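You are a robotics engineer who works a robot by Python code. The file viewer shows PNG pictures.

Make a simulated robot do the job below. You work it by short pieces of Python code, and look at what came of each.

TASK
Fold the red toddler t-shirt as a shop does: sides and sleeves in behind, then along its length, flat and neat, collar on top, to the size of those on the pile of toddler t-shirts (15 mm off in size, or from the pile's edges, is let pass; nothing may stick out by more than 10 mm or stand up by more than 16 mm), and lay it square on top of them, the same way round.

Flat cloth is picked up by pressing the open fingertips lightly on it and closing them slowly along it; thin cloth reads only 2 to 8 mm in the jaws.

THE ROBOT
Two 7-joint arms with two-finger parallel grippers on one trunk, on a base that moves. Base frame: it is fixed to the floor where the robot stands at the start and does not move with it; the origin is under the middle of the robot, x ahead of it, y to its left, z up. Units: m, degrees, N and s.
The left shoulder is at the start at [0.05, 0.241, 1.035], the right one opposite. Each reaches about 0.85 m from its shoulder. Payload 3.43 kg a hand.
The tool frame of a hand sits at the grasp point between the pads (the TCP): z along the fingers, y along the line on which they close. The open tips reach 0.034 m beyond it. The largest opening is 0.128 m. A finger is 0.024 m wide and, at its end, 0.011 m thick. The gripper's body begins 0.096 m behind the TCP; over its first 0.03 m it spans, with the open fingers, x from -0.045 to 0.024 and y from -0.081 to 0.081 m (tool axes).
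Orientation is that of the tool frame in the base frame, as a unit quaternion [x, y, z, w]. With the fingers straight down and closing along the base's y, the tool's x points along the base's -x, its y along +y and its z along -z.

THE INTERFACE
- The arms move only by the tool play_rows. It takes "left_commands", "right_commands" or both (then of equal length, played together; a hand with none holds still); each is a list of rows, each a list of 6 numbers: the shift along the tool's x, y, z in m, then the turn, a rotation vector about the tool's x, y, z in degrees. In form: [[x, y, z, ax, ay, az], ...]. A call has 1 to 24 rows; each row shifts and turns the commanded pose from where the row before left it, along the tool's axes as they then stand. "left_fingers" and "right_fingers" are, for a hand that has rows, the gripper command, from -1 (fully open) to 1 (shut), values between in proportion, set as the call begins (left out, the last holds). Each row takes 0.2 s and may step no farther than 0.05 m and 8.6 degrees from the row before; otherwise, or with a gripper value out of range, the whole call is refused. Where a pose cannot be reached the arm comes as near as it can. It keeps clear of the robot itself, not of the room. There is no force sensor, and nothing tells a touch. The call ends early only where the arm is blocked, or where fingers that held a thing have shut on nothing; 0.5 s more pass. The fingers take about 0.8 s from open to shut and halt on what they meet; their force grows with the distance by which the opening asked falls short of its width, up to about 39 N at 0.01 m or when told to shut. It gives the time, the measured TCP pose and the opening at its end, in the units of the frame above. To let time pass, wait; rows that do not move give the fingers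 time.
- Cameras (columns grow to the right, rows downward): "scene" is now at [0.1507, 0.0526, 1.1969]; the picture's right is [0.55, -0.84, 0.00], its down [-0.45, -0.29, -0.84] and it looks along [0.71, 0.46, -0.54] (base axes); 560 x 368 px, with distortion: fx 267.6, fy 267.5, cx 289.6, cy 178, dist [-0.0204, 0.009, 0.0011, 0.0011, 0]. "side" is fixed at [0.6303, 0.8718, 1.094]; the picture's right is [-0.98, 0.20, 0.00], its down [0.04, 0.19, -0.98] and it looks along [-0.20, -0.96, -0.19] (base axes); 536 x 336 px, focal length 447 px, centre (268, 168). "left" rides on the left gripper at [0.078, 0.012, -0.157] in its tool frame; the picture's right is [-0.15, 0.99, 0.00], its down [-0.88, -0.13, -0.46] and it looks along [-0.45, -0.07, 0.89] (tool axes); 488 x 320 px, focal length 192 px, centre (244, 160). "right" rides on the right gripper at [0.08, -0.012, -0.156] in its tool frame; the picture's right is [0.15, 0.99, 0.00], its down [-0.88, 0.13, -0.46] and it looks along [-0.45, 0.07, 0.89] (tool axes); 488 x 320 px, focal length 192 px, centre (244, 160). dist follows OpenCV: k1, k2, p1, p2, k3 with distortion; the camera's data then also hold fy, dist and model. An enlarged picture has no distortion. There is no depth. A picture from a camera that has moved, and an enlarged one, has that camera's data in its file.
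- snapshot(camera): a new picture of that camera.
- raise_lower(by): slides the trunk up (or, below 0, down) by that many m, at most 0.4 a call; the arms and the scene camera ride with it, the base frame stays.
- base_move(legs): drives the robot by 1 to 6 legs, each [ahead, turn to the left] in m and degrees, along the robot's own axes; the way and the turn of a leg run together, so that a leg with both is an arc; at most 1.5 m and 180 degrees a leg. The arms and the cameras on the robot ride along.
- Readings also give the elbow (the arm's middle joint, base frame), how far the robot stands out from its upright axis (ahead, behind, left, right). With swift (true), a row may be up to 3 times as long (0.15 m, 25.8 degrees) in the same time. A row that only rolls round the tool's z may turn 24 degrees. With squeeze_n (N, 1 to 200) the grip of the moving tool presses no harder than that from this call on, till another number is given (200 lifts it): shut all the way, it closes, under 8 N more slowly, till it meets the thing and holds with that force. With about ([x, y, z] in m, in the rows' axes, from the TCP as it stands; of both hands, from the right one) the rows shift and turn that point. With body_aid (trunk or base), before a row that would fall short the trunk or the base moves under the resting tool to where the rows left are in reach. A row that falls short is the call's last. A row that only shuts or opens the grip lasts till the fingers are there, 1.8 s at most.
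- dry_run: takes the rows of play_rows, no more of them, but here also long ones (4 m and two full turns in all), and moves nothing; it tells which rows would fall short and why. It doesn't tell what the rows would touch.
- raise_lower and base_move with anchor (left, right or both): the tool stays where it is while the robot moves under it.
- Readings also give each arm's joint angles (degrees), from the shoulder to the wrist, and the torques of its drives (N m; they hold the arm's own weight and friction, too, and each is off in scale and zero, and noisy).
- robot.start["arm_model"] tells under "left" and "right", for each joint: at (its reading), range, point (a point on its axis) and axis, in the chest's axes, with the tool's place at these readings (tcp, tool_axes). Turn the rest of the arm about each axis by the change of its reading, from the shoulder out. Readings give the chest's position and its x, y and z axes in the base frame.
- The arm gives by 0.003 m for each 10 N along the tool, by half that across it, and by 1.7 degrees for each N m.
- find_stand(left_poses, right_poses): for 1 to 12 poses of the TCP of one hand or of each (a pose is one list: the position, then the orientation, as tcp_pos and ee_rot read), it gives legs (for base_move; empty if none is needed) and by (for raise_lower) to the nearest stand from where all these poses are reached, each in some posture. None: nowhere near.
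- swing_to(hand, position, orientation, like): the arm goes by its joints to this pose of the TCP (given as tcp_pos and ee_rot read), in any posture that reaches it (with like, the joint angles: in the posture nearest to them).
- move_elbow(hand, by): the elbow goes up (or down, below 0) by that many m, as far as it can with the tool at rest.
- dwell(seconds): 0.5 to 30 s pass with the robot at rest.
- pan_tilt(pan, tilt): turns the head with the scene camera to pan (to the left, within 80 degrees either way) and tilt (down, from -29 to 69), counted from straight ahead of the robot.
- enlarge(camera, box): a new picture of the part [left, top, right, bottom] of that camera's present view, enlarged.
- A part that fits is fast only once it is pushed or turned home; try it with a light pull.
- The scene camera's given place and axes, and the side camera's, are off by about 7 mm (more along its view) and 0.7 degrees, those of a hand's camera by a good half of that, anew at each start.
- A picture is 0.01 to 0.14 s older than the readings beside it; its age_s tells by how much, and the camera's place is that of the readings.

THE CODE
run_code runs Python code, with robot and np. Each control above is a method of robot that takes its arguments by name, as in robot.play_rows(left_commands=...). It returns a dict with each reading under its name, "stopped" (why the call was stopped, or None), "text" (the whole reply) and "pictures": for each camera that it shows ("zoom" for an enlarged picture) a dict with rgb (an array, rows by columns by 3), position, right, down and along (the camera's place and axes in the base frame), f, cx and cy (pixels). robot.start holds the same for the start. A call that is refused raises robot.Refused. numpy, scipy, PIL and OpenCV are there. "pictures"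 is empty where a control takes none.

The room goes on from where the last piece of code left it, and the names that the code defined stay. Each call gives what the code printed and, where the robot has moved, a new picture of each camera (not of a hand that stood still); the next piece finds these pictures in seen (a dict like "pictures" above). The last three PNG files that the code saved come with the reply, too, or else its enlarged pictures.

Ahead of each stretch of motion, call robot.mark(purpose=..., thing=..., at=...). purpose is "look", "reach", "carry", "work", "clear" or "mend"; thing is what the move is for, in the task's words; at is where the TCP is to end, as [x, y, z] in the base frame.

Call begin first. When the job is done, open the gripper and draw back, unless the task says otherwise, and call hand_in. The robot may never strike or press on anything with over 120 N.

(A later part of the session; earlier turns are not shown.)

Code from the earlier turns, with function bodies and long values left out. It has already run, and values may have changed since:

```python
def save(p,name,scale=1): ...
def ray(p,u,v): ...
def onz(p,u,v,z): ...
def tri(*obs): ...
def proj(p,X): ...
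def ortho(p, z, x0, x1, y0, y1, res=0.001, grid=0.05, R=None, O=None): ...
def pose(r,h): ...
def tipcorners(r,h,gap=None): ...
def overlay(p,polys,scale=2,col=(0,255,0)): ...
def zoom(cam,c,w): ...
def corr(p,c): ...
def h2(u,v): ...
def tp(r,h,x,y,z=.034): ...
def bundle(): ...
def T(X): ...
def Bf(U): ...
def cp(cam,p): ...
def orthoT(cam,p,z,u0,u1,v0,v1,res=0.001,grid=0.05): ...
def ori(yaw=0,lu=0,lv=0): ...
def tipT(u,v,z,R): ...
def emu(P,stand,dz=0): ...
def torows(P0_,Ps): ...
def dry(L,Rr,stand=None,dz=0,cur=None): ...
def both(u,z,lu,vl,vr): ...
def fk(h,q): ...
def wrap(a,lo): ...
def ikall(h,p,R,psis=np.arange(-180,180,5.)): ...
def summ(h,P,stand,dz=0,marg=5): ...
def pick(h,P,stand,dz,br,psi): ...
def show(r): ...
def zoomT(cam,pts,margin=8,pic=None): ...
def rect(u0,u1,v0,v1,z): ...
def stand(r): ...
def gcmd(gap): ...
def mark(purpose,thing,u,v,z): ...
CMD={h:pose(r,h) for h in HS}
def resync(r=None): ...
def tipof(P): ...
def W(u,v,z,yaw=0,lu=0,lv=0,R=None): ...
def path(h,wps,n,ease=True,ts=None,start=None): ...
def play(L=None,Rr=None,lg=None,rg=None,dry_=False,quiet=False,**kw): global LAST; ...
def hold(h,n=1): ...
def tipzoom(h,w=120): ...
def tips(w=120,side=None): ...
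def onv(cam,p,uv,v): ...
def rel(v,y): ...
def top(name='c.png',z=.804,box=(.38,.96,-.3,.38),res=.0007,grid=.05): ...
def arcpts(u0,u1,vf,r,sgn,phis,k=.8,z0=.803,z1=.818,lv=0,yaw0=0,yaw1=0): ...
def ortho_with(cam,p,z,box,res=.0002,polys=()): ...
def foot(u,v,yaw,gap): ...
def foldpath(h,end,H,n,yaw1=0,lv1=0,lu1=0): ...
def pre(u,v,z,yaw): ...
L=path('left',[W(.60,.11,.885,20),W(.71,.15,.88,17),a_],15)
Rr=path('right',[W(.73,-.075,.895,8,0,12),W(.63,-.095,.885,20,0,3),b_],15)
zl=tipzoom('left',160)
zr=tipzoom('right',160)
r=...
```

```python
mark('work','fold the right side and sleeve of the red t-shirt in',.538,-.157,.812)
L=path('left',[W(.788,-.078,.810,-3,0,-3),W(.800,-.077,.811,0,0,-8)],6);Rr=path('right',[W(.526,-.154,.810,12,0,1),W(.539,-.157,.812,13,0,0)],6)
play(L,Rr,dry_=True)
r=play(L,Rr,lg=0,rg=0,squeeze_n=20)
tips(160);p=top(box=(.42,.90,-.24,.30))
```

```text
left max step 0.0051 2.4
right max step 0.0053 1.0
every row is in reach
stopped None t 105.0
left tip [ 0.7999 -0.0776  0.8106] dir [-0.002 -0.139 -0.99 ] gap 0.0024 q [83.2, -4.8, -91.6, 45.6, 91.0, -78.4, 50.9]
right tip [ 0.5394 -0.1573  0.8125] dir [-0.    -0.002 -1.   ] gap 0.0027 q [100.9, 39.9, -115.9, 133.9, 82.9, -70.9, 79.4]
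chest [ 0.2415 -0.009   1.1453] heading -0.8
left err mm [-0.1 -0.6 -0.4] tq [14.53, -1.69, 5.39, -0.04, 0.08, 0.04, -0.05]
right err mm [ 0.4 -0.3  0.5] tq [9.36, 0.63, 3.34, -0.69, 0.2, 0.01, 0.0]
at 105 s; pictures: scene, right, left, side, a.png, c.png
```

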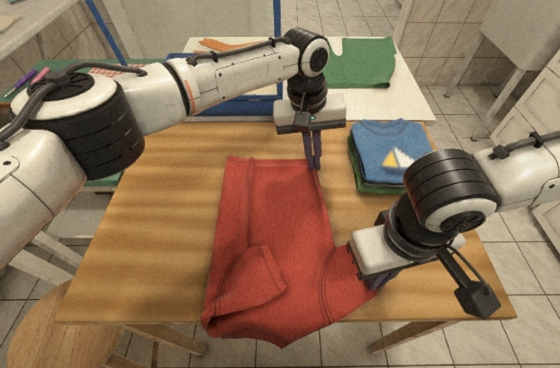

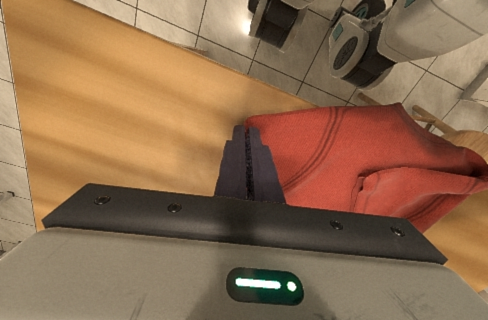

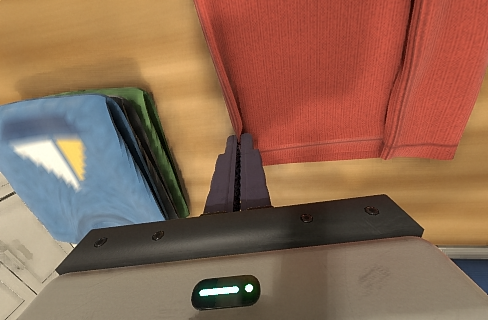

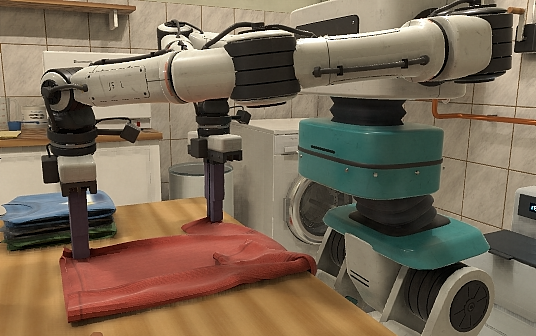

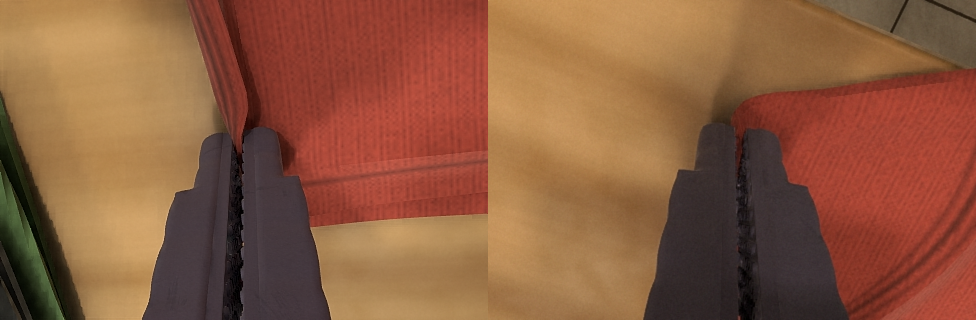

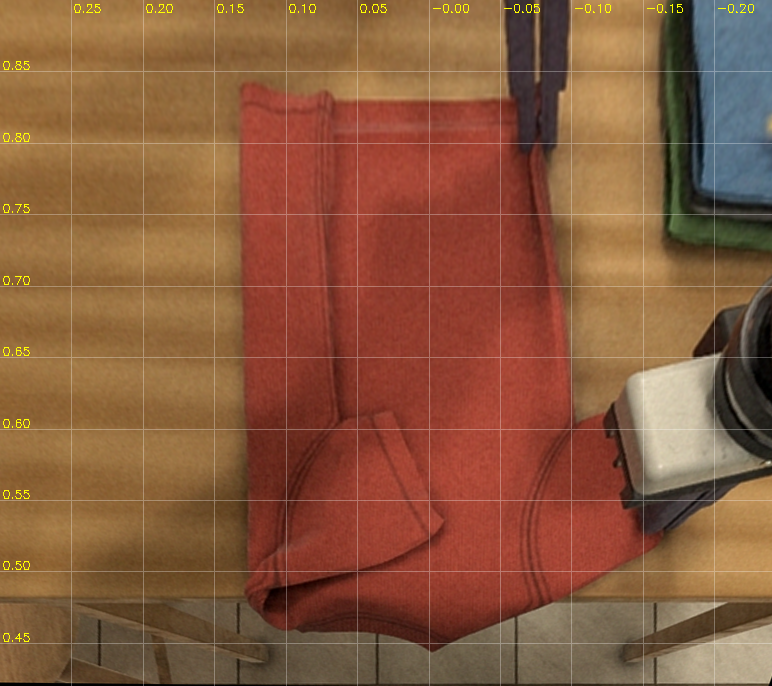

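```python
mark('work','fold the right side and sleeve of the red t-shirt in',.538,.070,.834)
Rr=path('right',[W(.539,-.130,.842,10),W(.539,-.088,.865,6,0,-2),W(.539,-.035,.873,0,0,-6),W(.538,.022,.862,-6,0,-10),W(.538,.070,.834,-11,0,-14)],20)
L=path('left',[W(.800,-.066,.823,0,0,-13),W(.800,-.048,.834,0,0,-20),W(.800,-.026,.837,0,0,-29),W(.800,-.002,.832,1,0,-38),W(.799,.017,.820,1,0,-45)],20)
play(L,Rr,dry_=True)
```

```text
left max step 0.0096 3.2
right max step 0.0203 2.6
every row is in reach
at 105 s; pictures: scene, side
```

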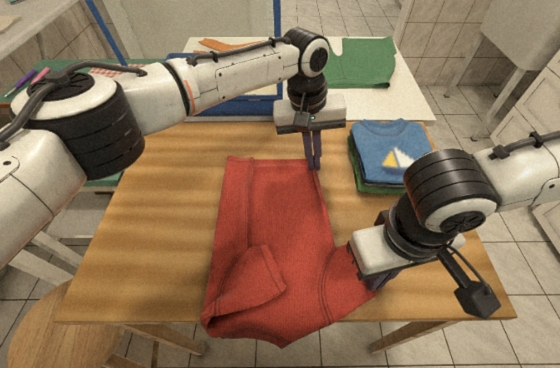

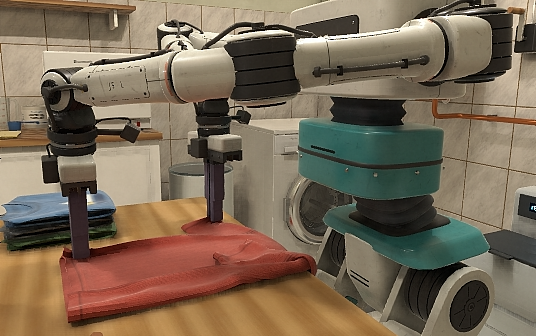

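```python
r=play(L,Rr)
box=(.42,.86,-.12,.20)
zl=robot.enlarge(camera='left',box=[130,0,460,216])['pictures']['zoom'];zr=robot.enlarge(camera='right',box=[70,20,400,236])['pictures']['zoom']
save(np.hstack([orthoT('left',zl,.812,*box,res=.0006,grid=.02),orthoT('right',zr,.812,*box,res=.0006,grid=.02)]),'a.png')
save(zoomT('side',rect(.45,.85,-.05,.17,.81)),'b.png',2);p=top(z=.812,box=(.42,.90,-.24,.30))
```

```text
stopped None t 109.6
left tip [0.799  0.0158 0.82  ] dir [-0.002 -0.709 -0.705] gap 0.0024 q [64.7, 31.0, -71.5, 69.9, 108.0, -62.7, 26.5]
right tip [0.5383 0.0704 0.8337] dir [ 0.004 -0.245 -0.969] gap 0.0027 q [100.7, -17.3, -107.3, 88.8, 104.0, -84.0, 112.2]
chest [ 0.2414 -0.0091  1.1459] heading -0.8
left err mm [-0.  -1.2  0. ] tq [13.45, 1.33, 7.31, 1.27, 1.06, 0.24, -0.08]
right err mm [ 0.3  0.4 -0.3] tq [10.78, 3.03, 4.83, -2.41, 0.21, -0.19, -0.04]
at 110 s; pictures: scene, right, left, side, a.png, b.png, c.png
```

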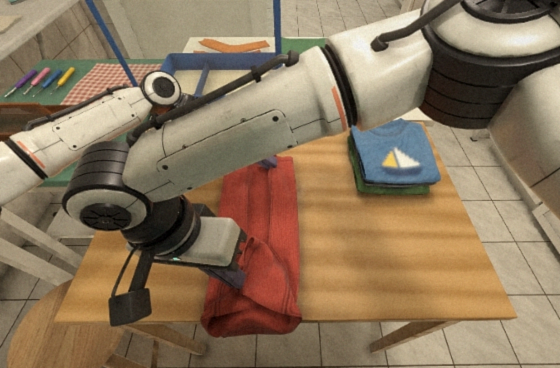

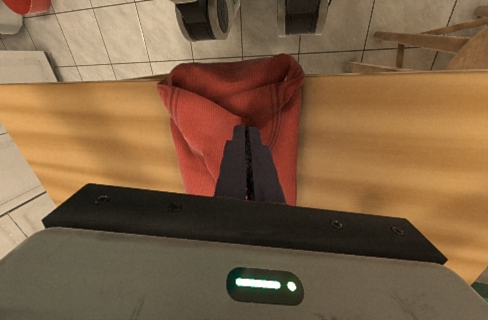

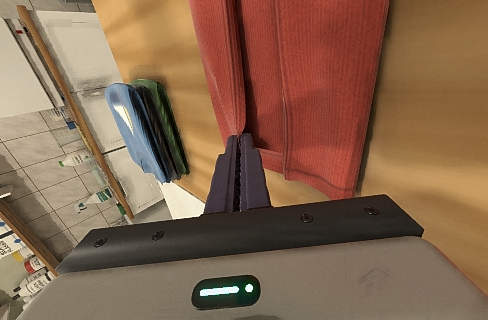

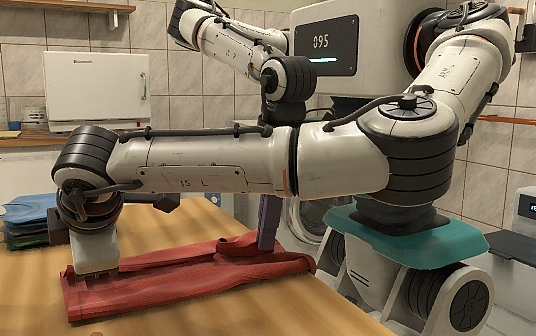

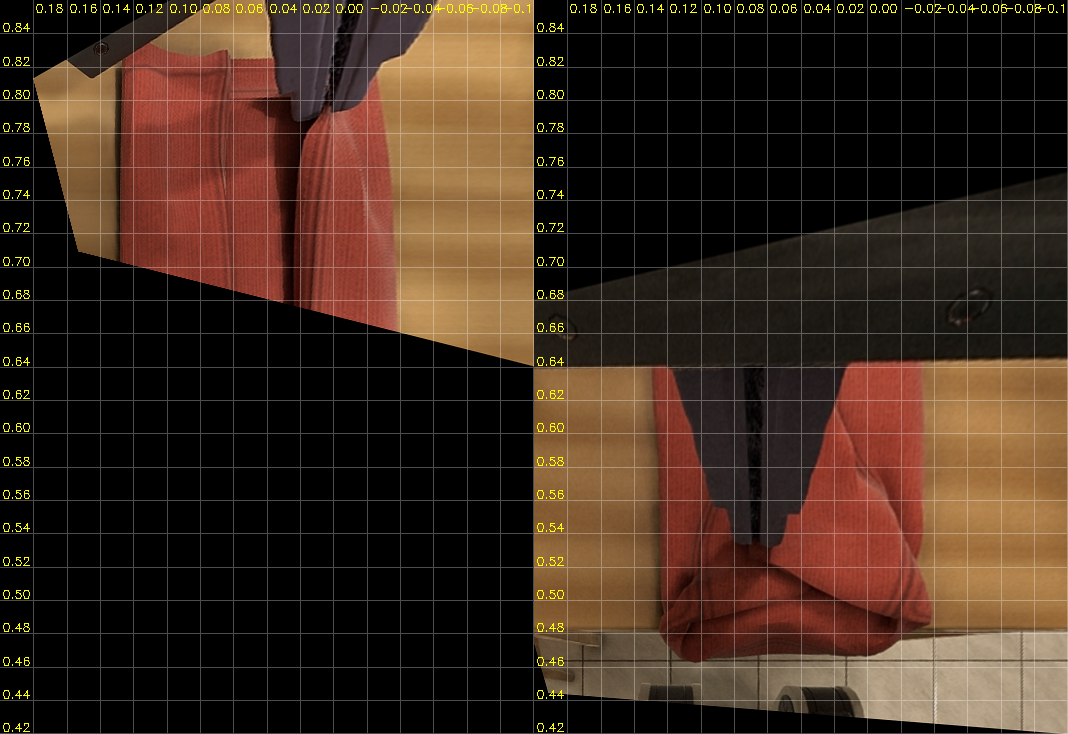

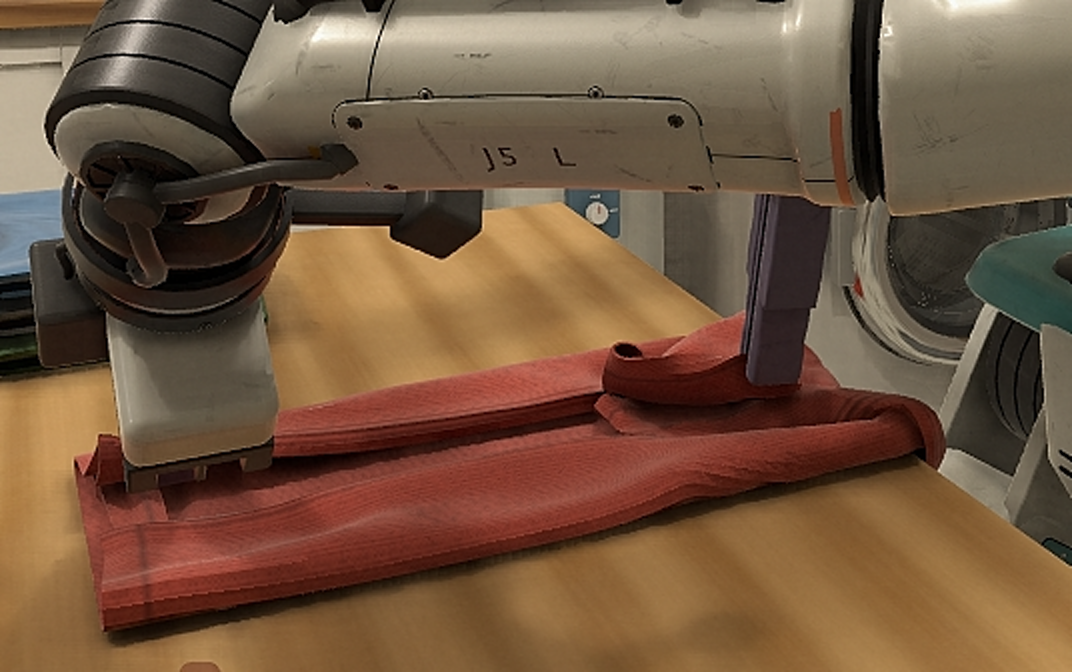

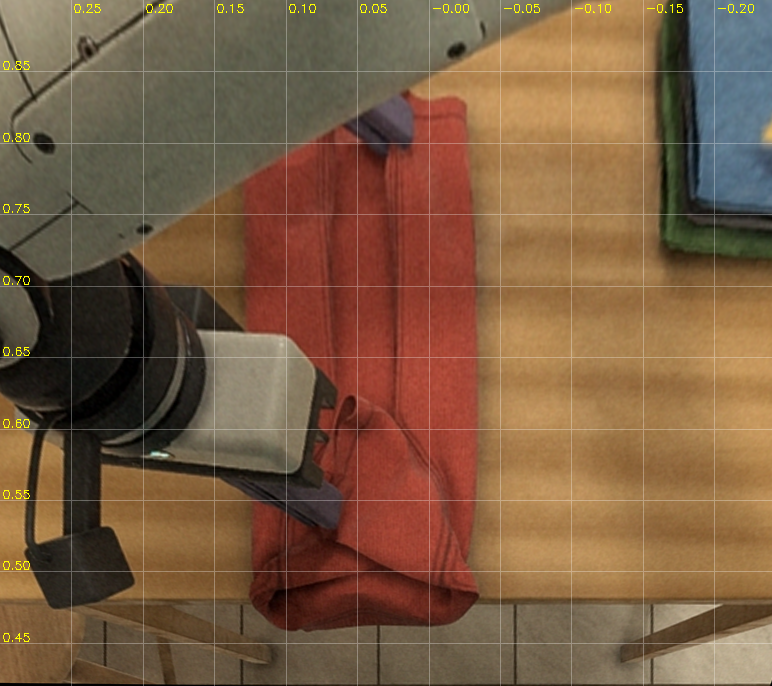

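```python
mark('clear','right side and sleeve of the red t-shirt',.545,.10,.885)
Rr=path('right',[W(.540,.081,.833,-11,0,-12),W(.542,.094,.834,-11,0,-8),W(.545,.104,.846,-10,0,-4),W(.55,.098,.885,-4,0,0)],10,ease=False)
L=path('left',[W(.799,.027,.828,1,0,-43),W(.799,.039,.832,1,0,-40),W(.80,.052,.846,-2,0,-35),W(.80,.085,.885,-12,0,-25)],10,ease=False)
play(L,Rr,dry_=True)
r=play(L,Rr,lg=.024,rg=.024)
zr=robot.enlarge(camera='right',box=[120,30,340,174])['pictures']['zoom'];save(zr,'a.png',2)
save(zoomT('side',rect(.44,.62,-.04,.13,.76)+rect(.44,.62,-.04,.13,.83)),'b.png',2);p=top(z=.812,box=(.42,.90,-.24,.30))
```

```text
left max step 0.0115 2.7
right max step 0.0105 2.1
every row is in reach
stopped None t 112.3
left tip [0.7997 0.0849 0.8844] dir [ 0.002 -0.419 -0.908] gap 0.0246 q [81.0, 33.6, -78.0, 75.9, 99.5, -78.3, 28.9]
right tip [0.5508 0.0977 0.8848] dir [-0.001  0.004 -1.   ] gap 0.0237 q [103.4, -7.3, -99.1, 96.4, 102.3, -77.8, 104.8]
chest [ 0.2414 -0.0091  1.1451] heading -0.8
left err mm [-0.3 -0.1 -0.6] tq [13.94, -0.55, 7.73, 0.0, 0.67, 0.12, -0.08]
right err mm [ 0.8 -0.3 -0.2] tq [10.76, 2.0, 5.12, -3.14, 0.26, -0.08, -0.05]
at 112 s; pictures: scene, right, left, side, a.png, b.png, c.png
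```

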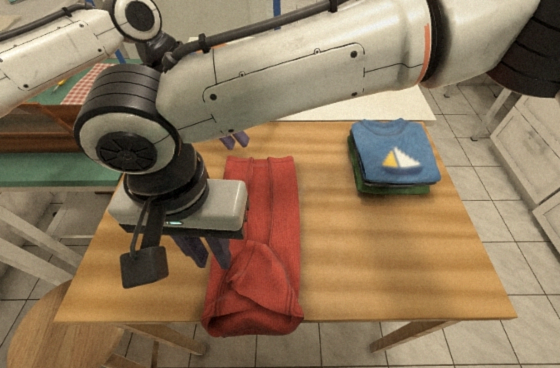

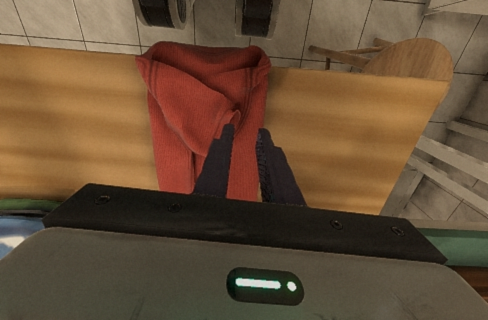

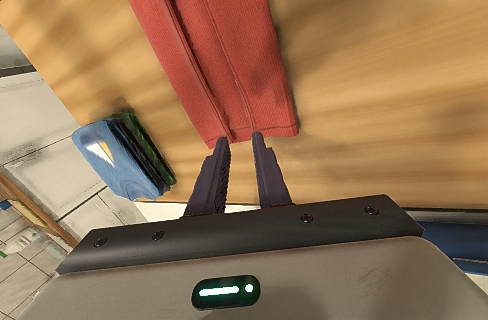

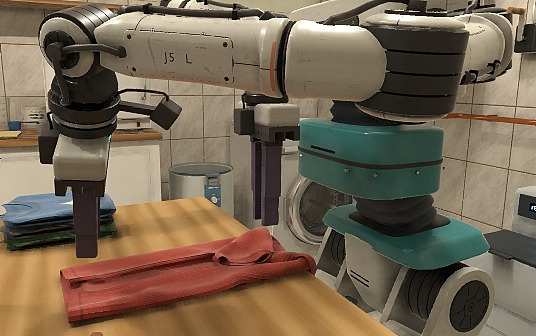

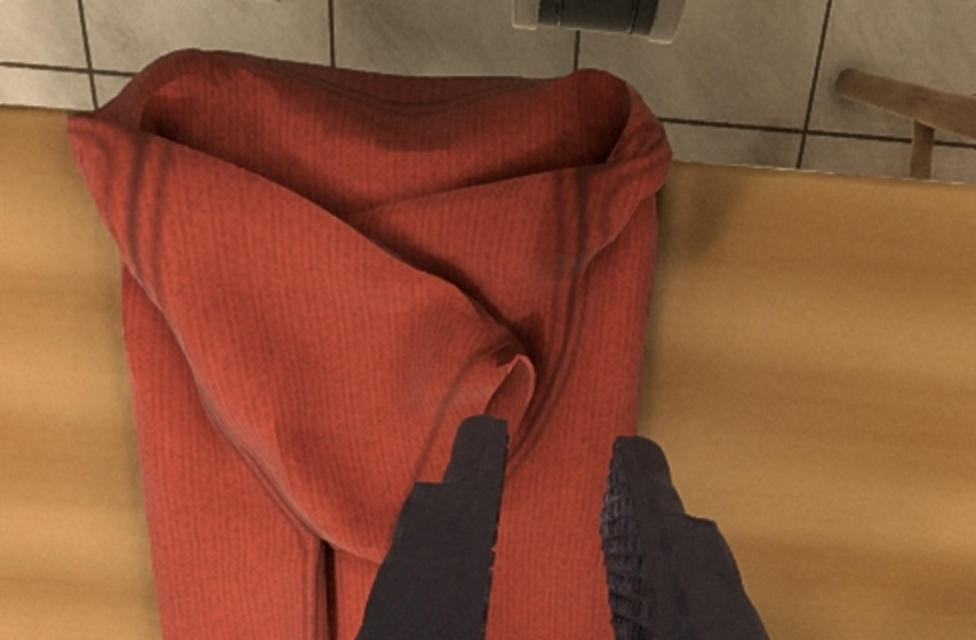

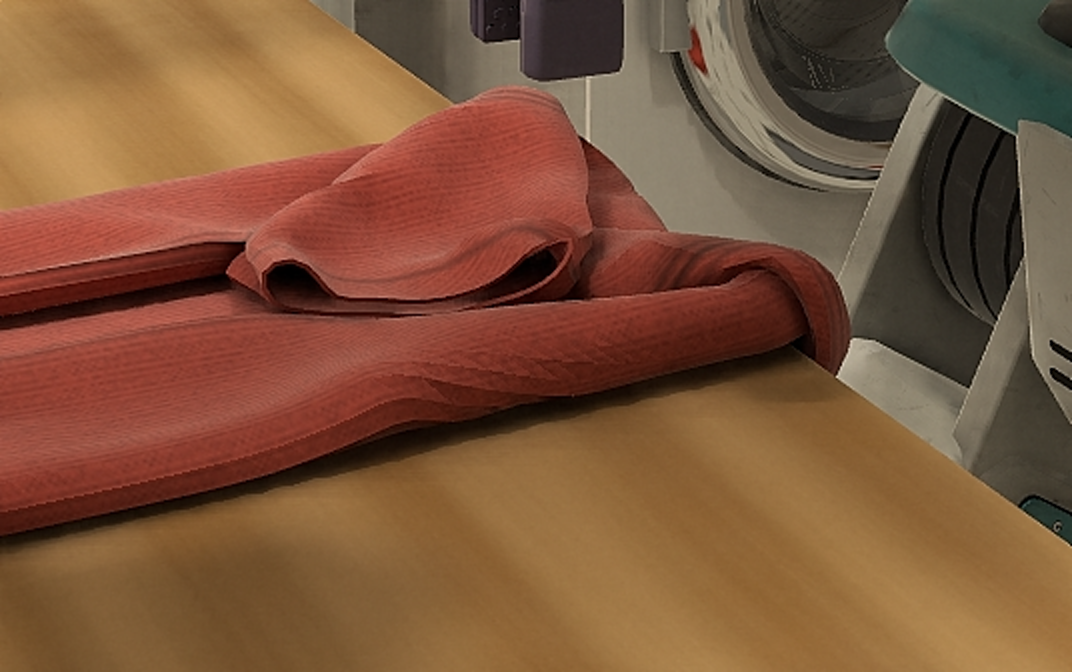

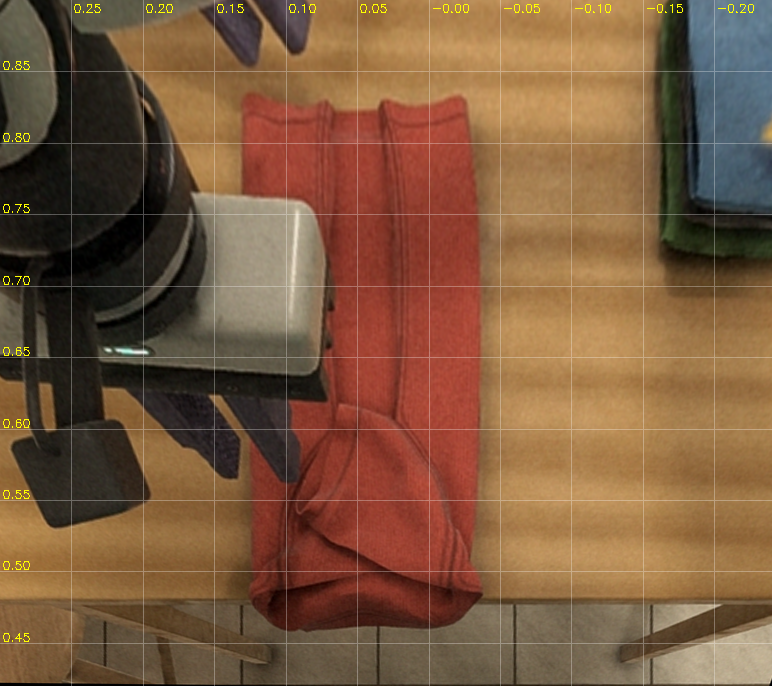

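```python
mark('reach','hem of the red t-shirt',.81,-.009,.845)
L=path('left',[W(.805,.125,.885,-55,0,-10),W(.81,.118,.87,-86,0,-2),W(.81,.112,.845,-90)],22)
Rr=path('right',[W(.60,.0,.895,28),W(.72,-.045,.89,66),W(.80,-.022,.868,88),W(.81,-.009,.845,90)],22)
play(L,Rr,dry_=True)
play([L[-1],tipT(.81,.112,.8,ori(-90,-3)),tipT(.868,.112,.815,ori(-90,12))],[Rr[-1],tipT(.81,-.009,.8,ori(90,-3)),tipT(.868,-.009,.815,ori(90,12))],dry_=True)
```

```text
left max step 0.0061 6.6
right max step 0.0266 7.2
every row is in reach
left max step 0.0512 81.3
right max step 0.284 94.0
every row is in reach
at 112 s; pictures: scene, side
```

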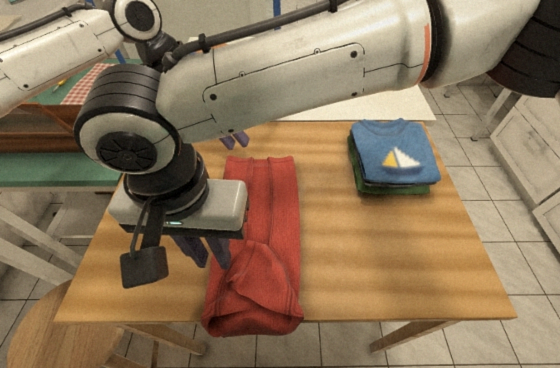

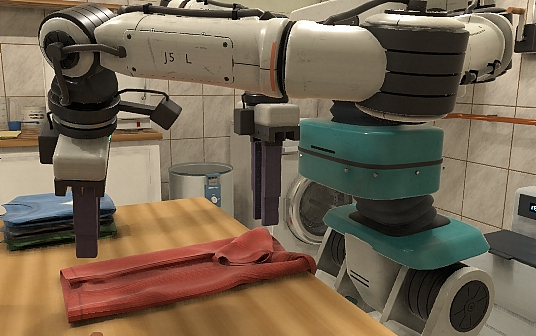

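```python
r=play(L,Rr,lg=.036,rg=.036)
zl=tipzoom('left',160);zr=tipzoom('right',160)
save(np.hstack([ortho_with('left',zl,.812,(.75,.87,.05,.16),polys=foot(.812,.112,-90,.036)),ortho_with('right',zr,.812,(.75,.87,-.06,.05),polys=foot(.812,-.009,90,.036))]),'a.png')
save(zoomT('side',rect(.45,.85,-.05,.17,.81)),'b.png',2);p=top(z=.812,box=(.42,.90,-.24,.30))
```

```text
stopped None t 117.2
left tip [0.8092 0.1108 0.845 ] dir [ 0.  0. -1.] gap 0.0354 q [86.3, 20.9, -89.5, 67.6, 87.1, -87.9, -42.2]
right tip [ 0.8102 -0.0094  0.8447] dir [ 0.006 -0.001 -1.   ] gap 0.0357 q [90.2, -2.8, -98.5, 47.1, 95.7, -83.8, -41.1]
chest [ 0.2413 -0.0092  1.1463] heading -0.8
left err mm [-0.8 -1.2  0. ] tq [14.99, 0.32, 7.01, -0.21, 0.12, -0.12, -0.04]
right err mm [ 0.2 -0.4 -0.3] tq [15.94, 0.73, 3.41, -2.0, 0.13, 0.06, 0.01]
at 117 s; pictures: scene, right, left, side, a.png, b.png, c.png
```

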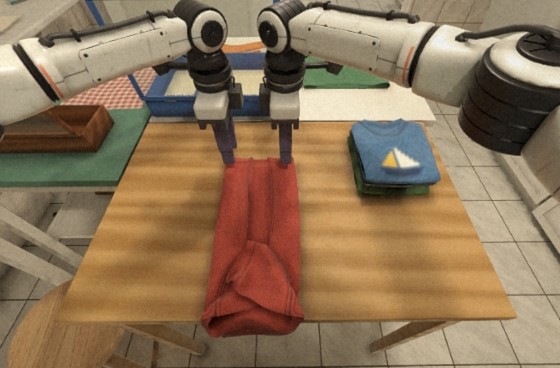

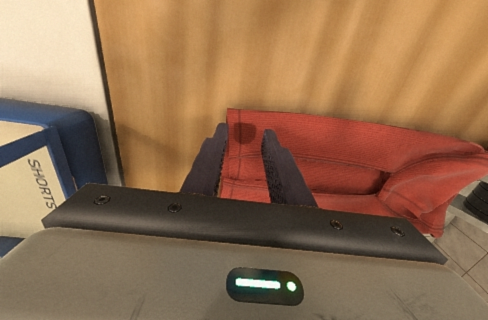

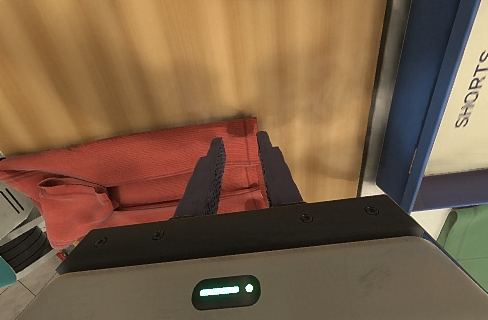

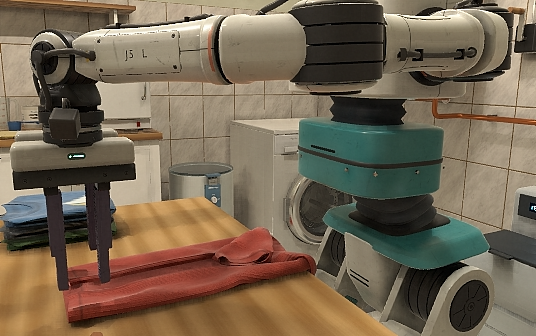

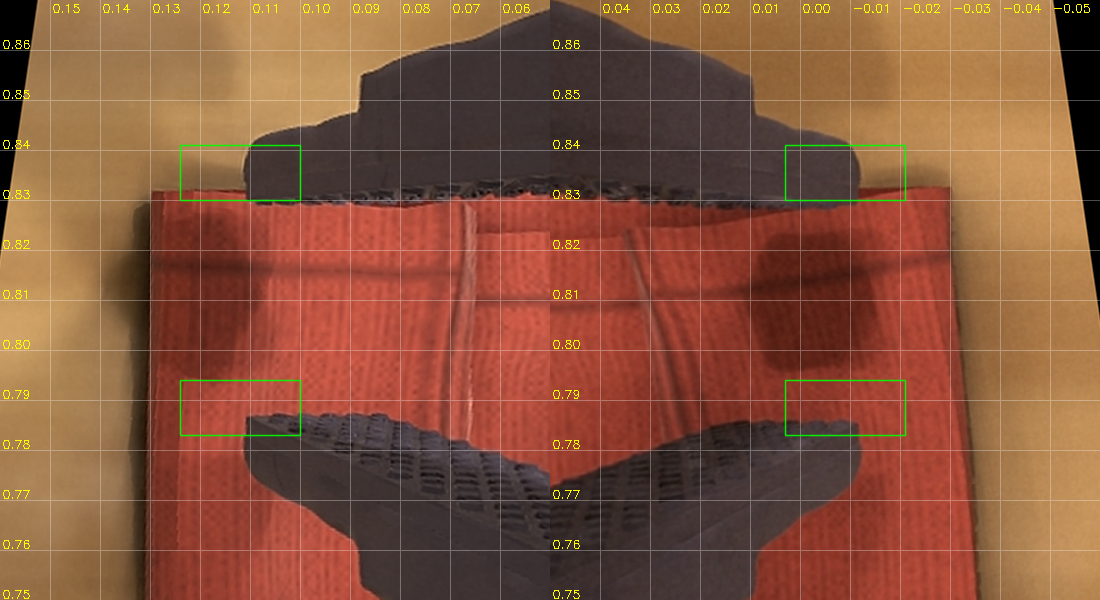

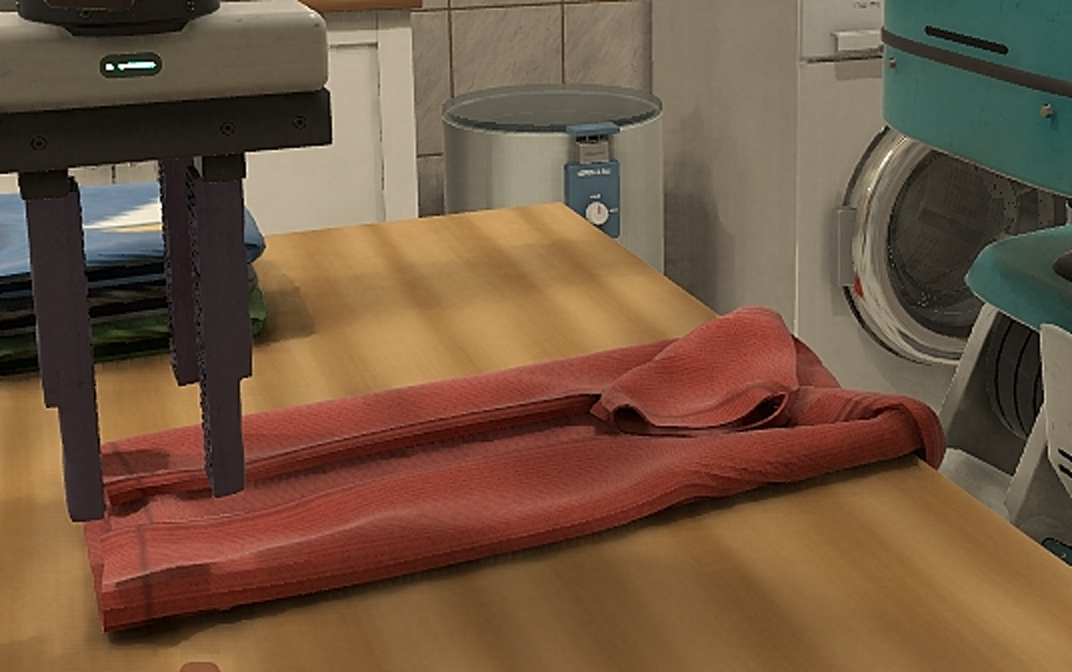

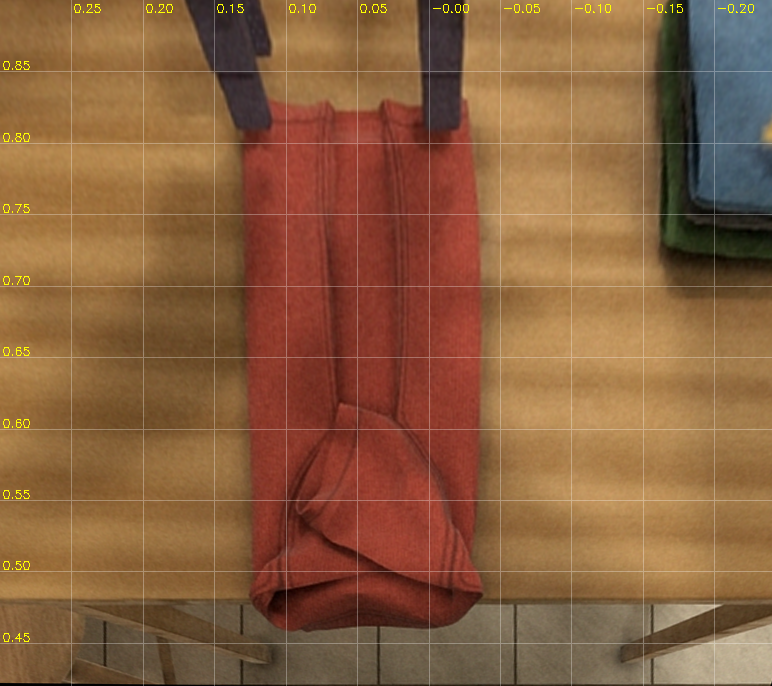

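```python
L=path('left',[W(.818,.113,.825,-90,-3),W(.818,.113,.8008,-90,-3)],7);Rr=path('right',[W(.818,-.011,.825,90,-3),W(.818,-.011,.8008,90,-3)],7)
t=robot.dry_run(left_commands=torows(CMD['left'],L),right_commands=torows(CMD['right'],Rr))['text'];print(t)
if 'every row' in t:
    mark('reach','hem of the red t-shirt',.818,-.011,.8)
    r=play(L,Rr)
    tips(130,side=rect(.76,.85,-.03,.14,.81))
```

```text
every row is in reach
stopped None t 119.1
left tip [0.8177 0.1117 0.803 ] dir [-0.052 -0.002 -0.999] gap 0.0354 q [82.0, 16.4, -89.8, 56.9, 86.7, -86.3, -48.7]
right tip [ 0.8184 -0.011   0.8034] dir [-0.048  0.004 -0.999] gap 0.0357 q [84.5, -9.5, -98.0, 30.5, 95.3, -83.8, -50.8]
chest [ 0.2406 -0.0092  1.1465] heading -0.8
left err mm [-0.3 -1.3  2.2] tq [12.41, -1.11, 4.73, -0.53, 0.05, -0.16, -0.17]
right err mm [0.4 0.  2.6] tq [13.2, -0.34, 1.29, -2.09, 0.04, -0.09, -0.1]
at 119 s; pictures: scene, right, left, side, a.png, b.png
```

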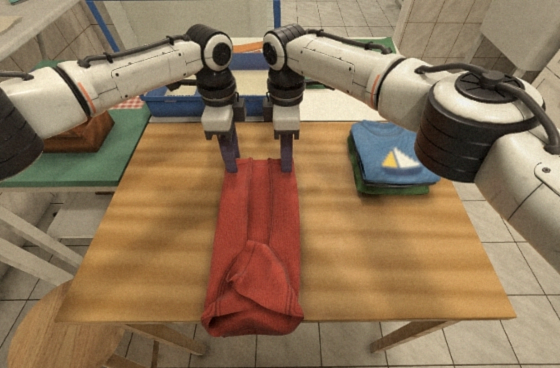

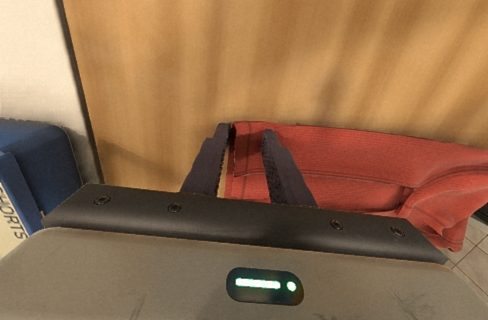

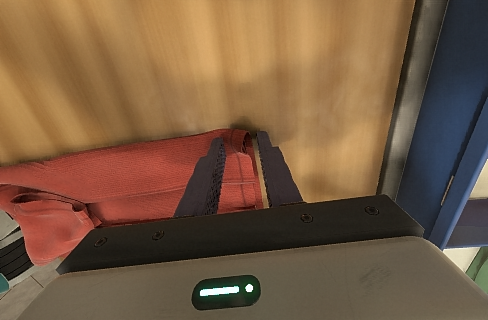

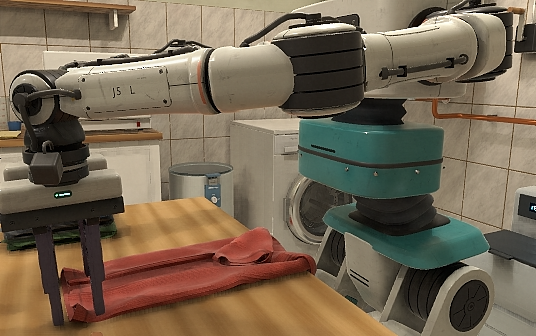

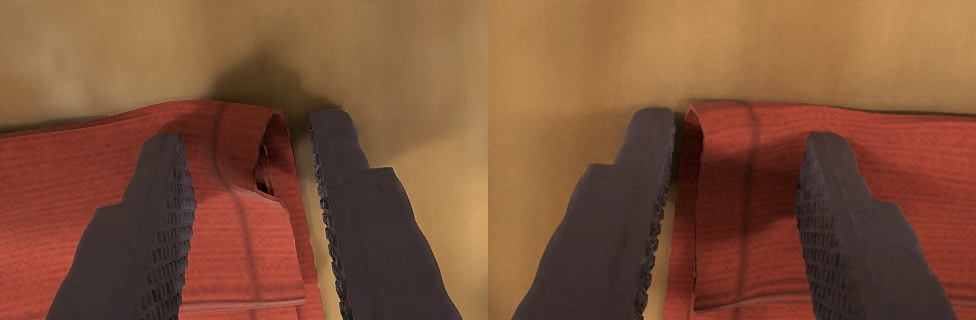

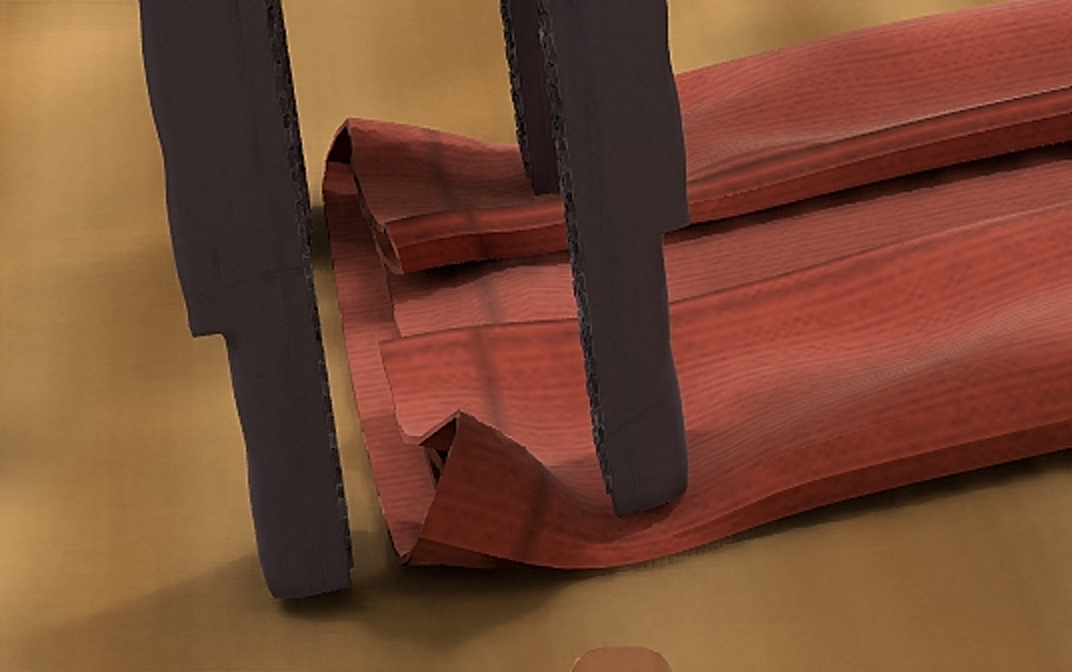

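```python
mark('work','pinch the hem of the red t-shirt',.818,-.011,.8)
r=play(hold('left',5),hold('right',5),lg=0,rg=0,squeeze_n=7)
tips(130,side=rect(.76,.85,-.03,.14,.81))
```

```text
stopped None t 122.8
left tip [0.8176 0.1117 0.8037] dir [-0.052 -0.004 -0.999] gap 0.0066 q [82.0, 16.5, -89.5, 56.9, 86.8, -86.4, -48.7]
right tip [ 0.8178 -0.0106  0.8041] dir [-0.055  0.003 -0.998] gap 0.0039 q [84.4, -10.1, -97.6, 29.2, 95.3, -84.3, -51.6]
chest [ 0.2405 -0.0092  1.1463] heading -0.8
left err mm [-0.4 -1.3  2.9] tq [12.23, 0.17, 4.14, -0.49, -0.08, -0.35, -0.11]
right err mm [-0.2  0.4  3.3] tq [13.65, 0.84, 0.79, -2.2, -0.14, 0.06, -0.05]
at 123 s; pictures: scene, right, left, side, a.png, b.png
```

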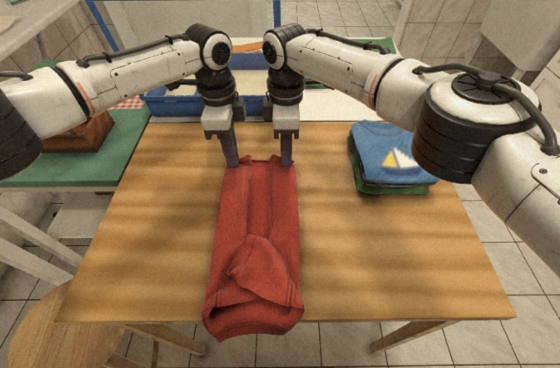

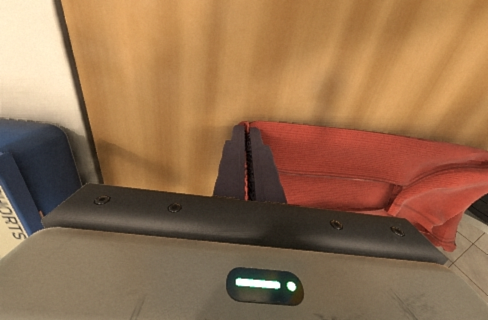

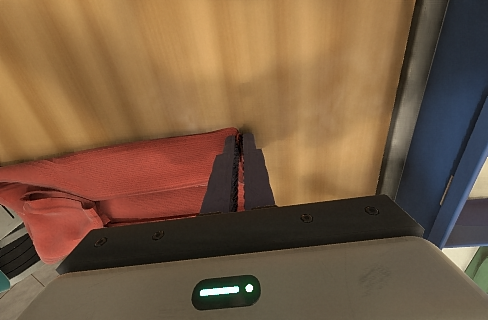

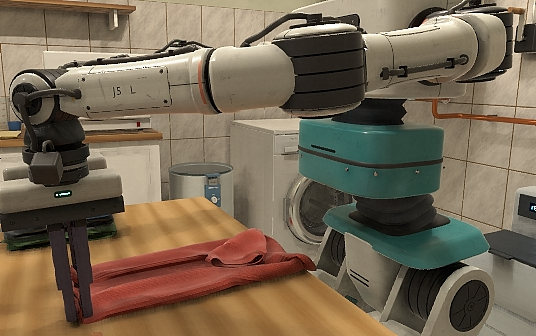

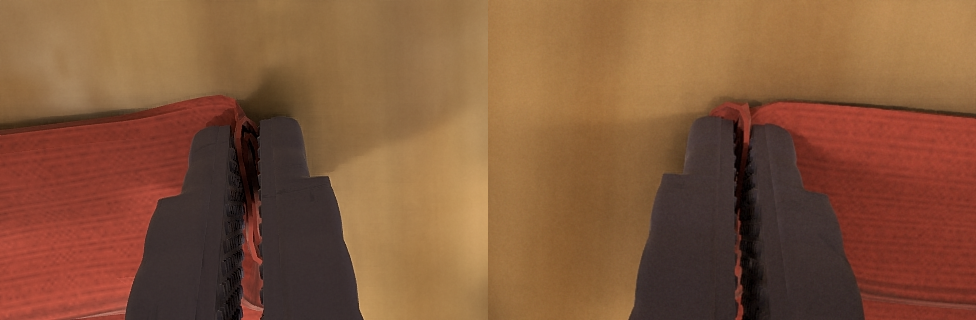

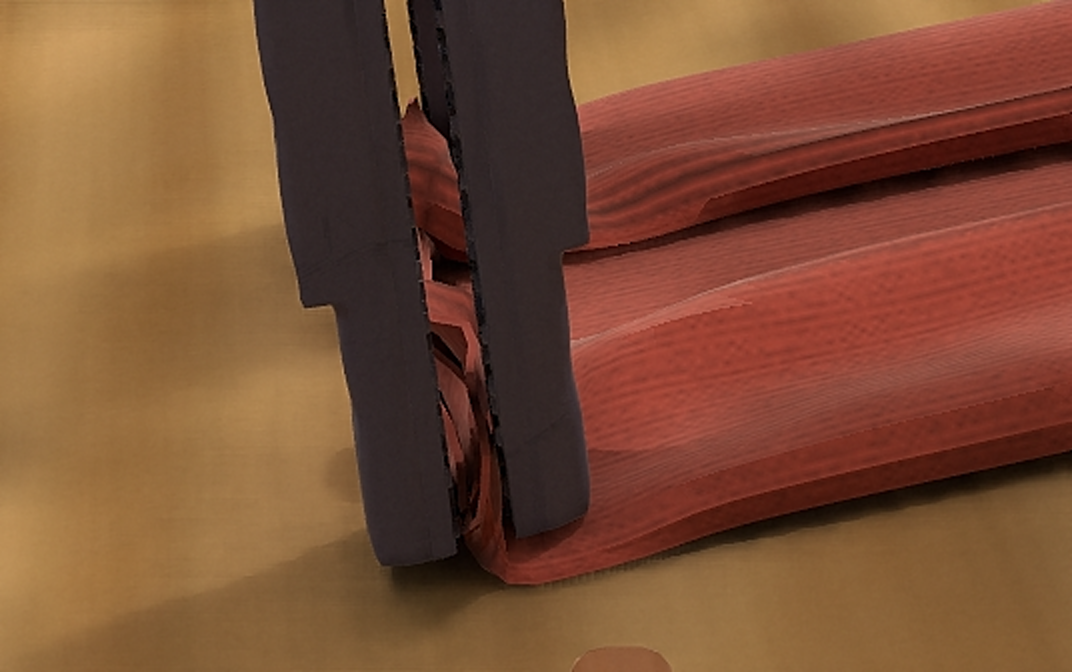

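```python
mark('work','fold the red t-shirt along its length',.864,-.011,.816)
L=path('left',[W(.826,.113,.812,-90,2),W(.864,.113,.816,-90,14)],8);Rr=path('right',[W(.826,-.011,.812,90,2),W(.864,-.011,.816,90,14)],8)
r=play(L,Rr,lg=0,rg=0,squeeze_n=20)
save(zoomT('scene',rect(.46,.68,-.05,.15,.81),2),'a.png',2)
save(zoomT('side',rect(.46,.68,-.04,.13,.80)+rect(.46,.68,-.04,.13,.83)),'b.png',2);p=top(z=.812,box=(.42,.90,-.24,.30))
```

```text
stopped None t 124.7
left tip [0.8639 0.1118 0.8163] dir [ 0.243 -0.001 -0.97 ] gap 0.0039 q [83.0, 22.1, -90.9, 70.3, 74.1, -75.4, -38.8]
right tip [ 0.8645 -0.0109  0.8163] dir [ 0.245 -0.    -0.97 ] gap 0.0033 q [89.0, -1.6, -104.0, 50.8, 86.4, -70.0, -35.8]
chest [ 0.2414 -0.0091  1.145 ] heading -0.8
left err mm [-0.1 -1.2  0.3] tq [14.15, 0.26, 6.81, -0.16, -0.44, 0.15, -0.11]
right err mm [0.5 0.1 0.3] tq [16.59, 0.81, 3.48, -2.24, -0.1, 0.24, 0.01]
at 125 s; pictures: scene, right, left, side, a.png, b.png, c.png
```

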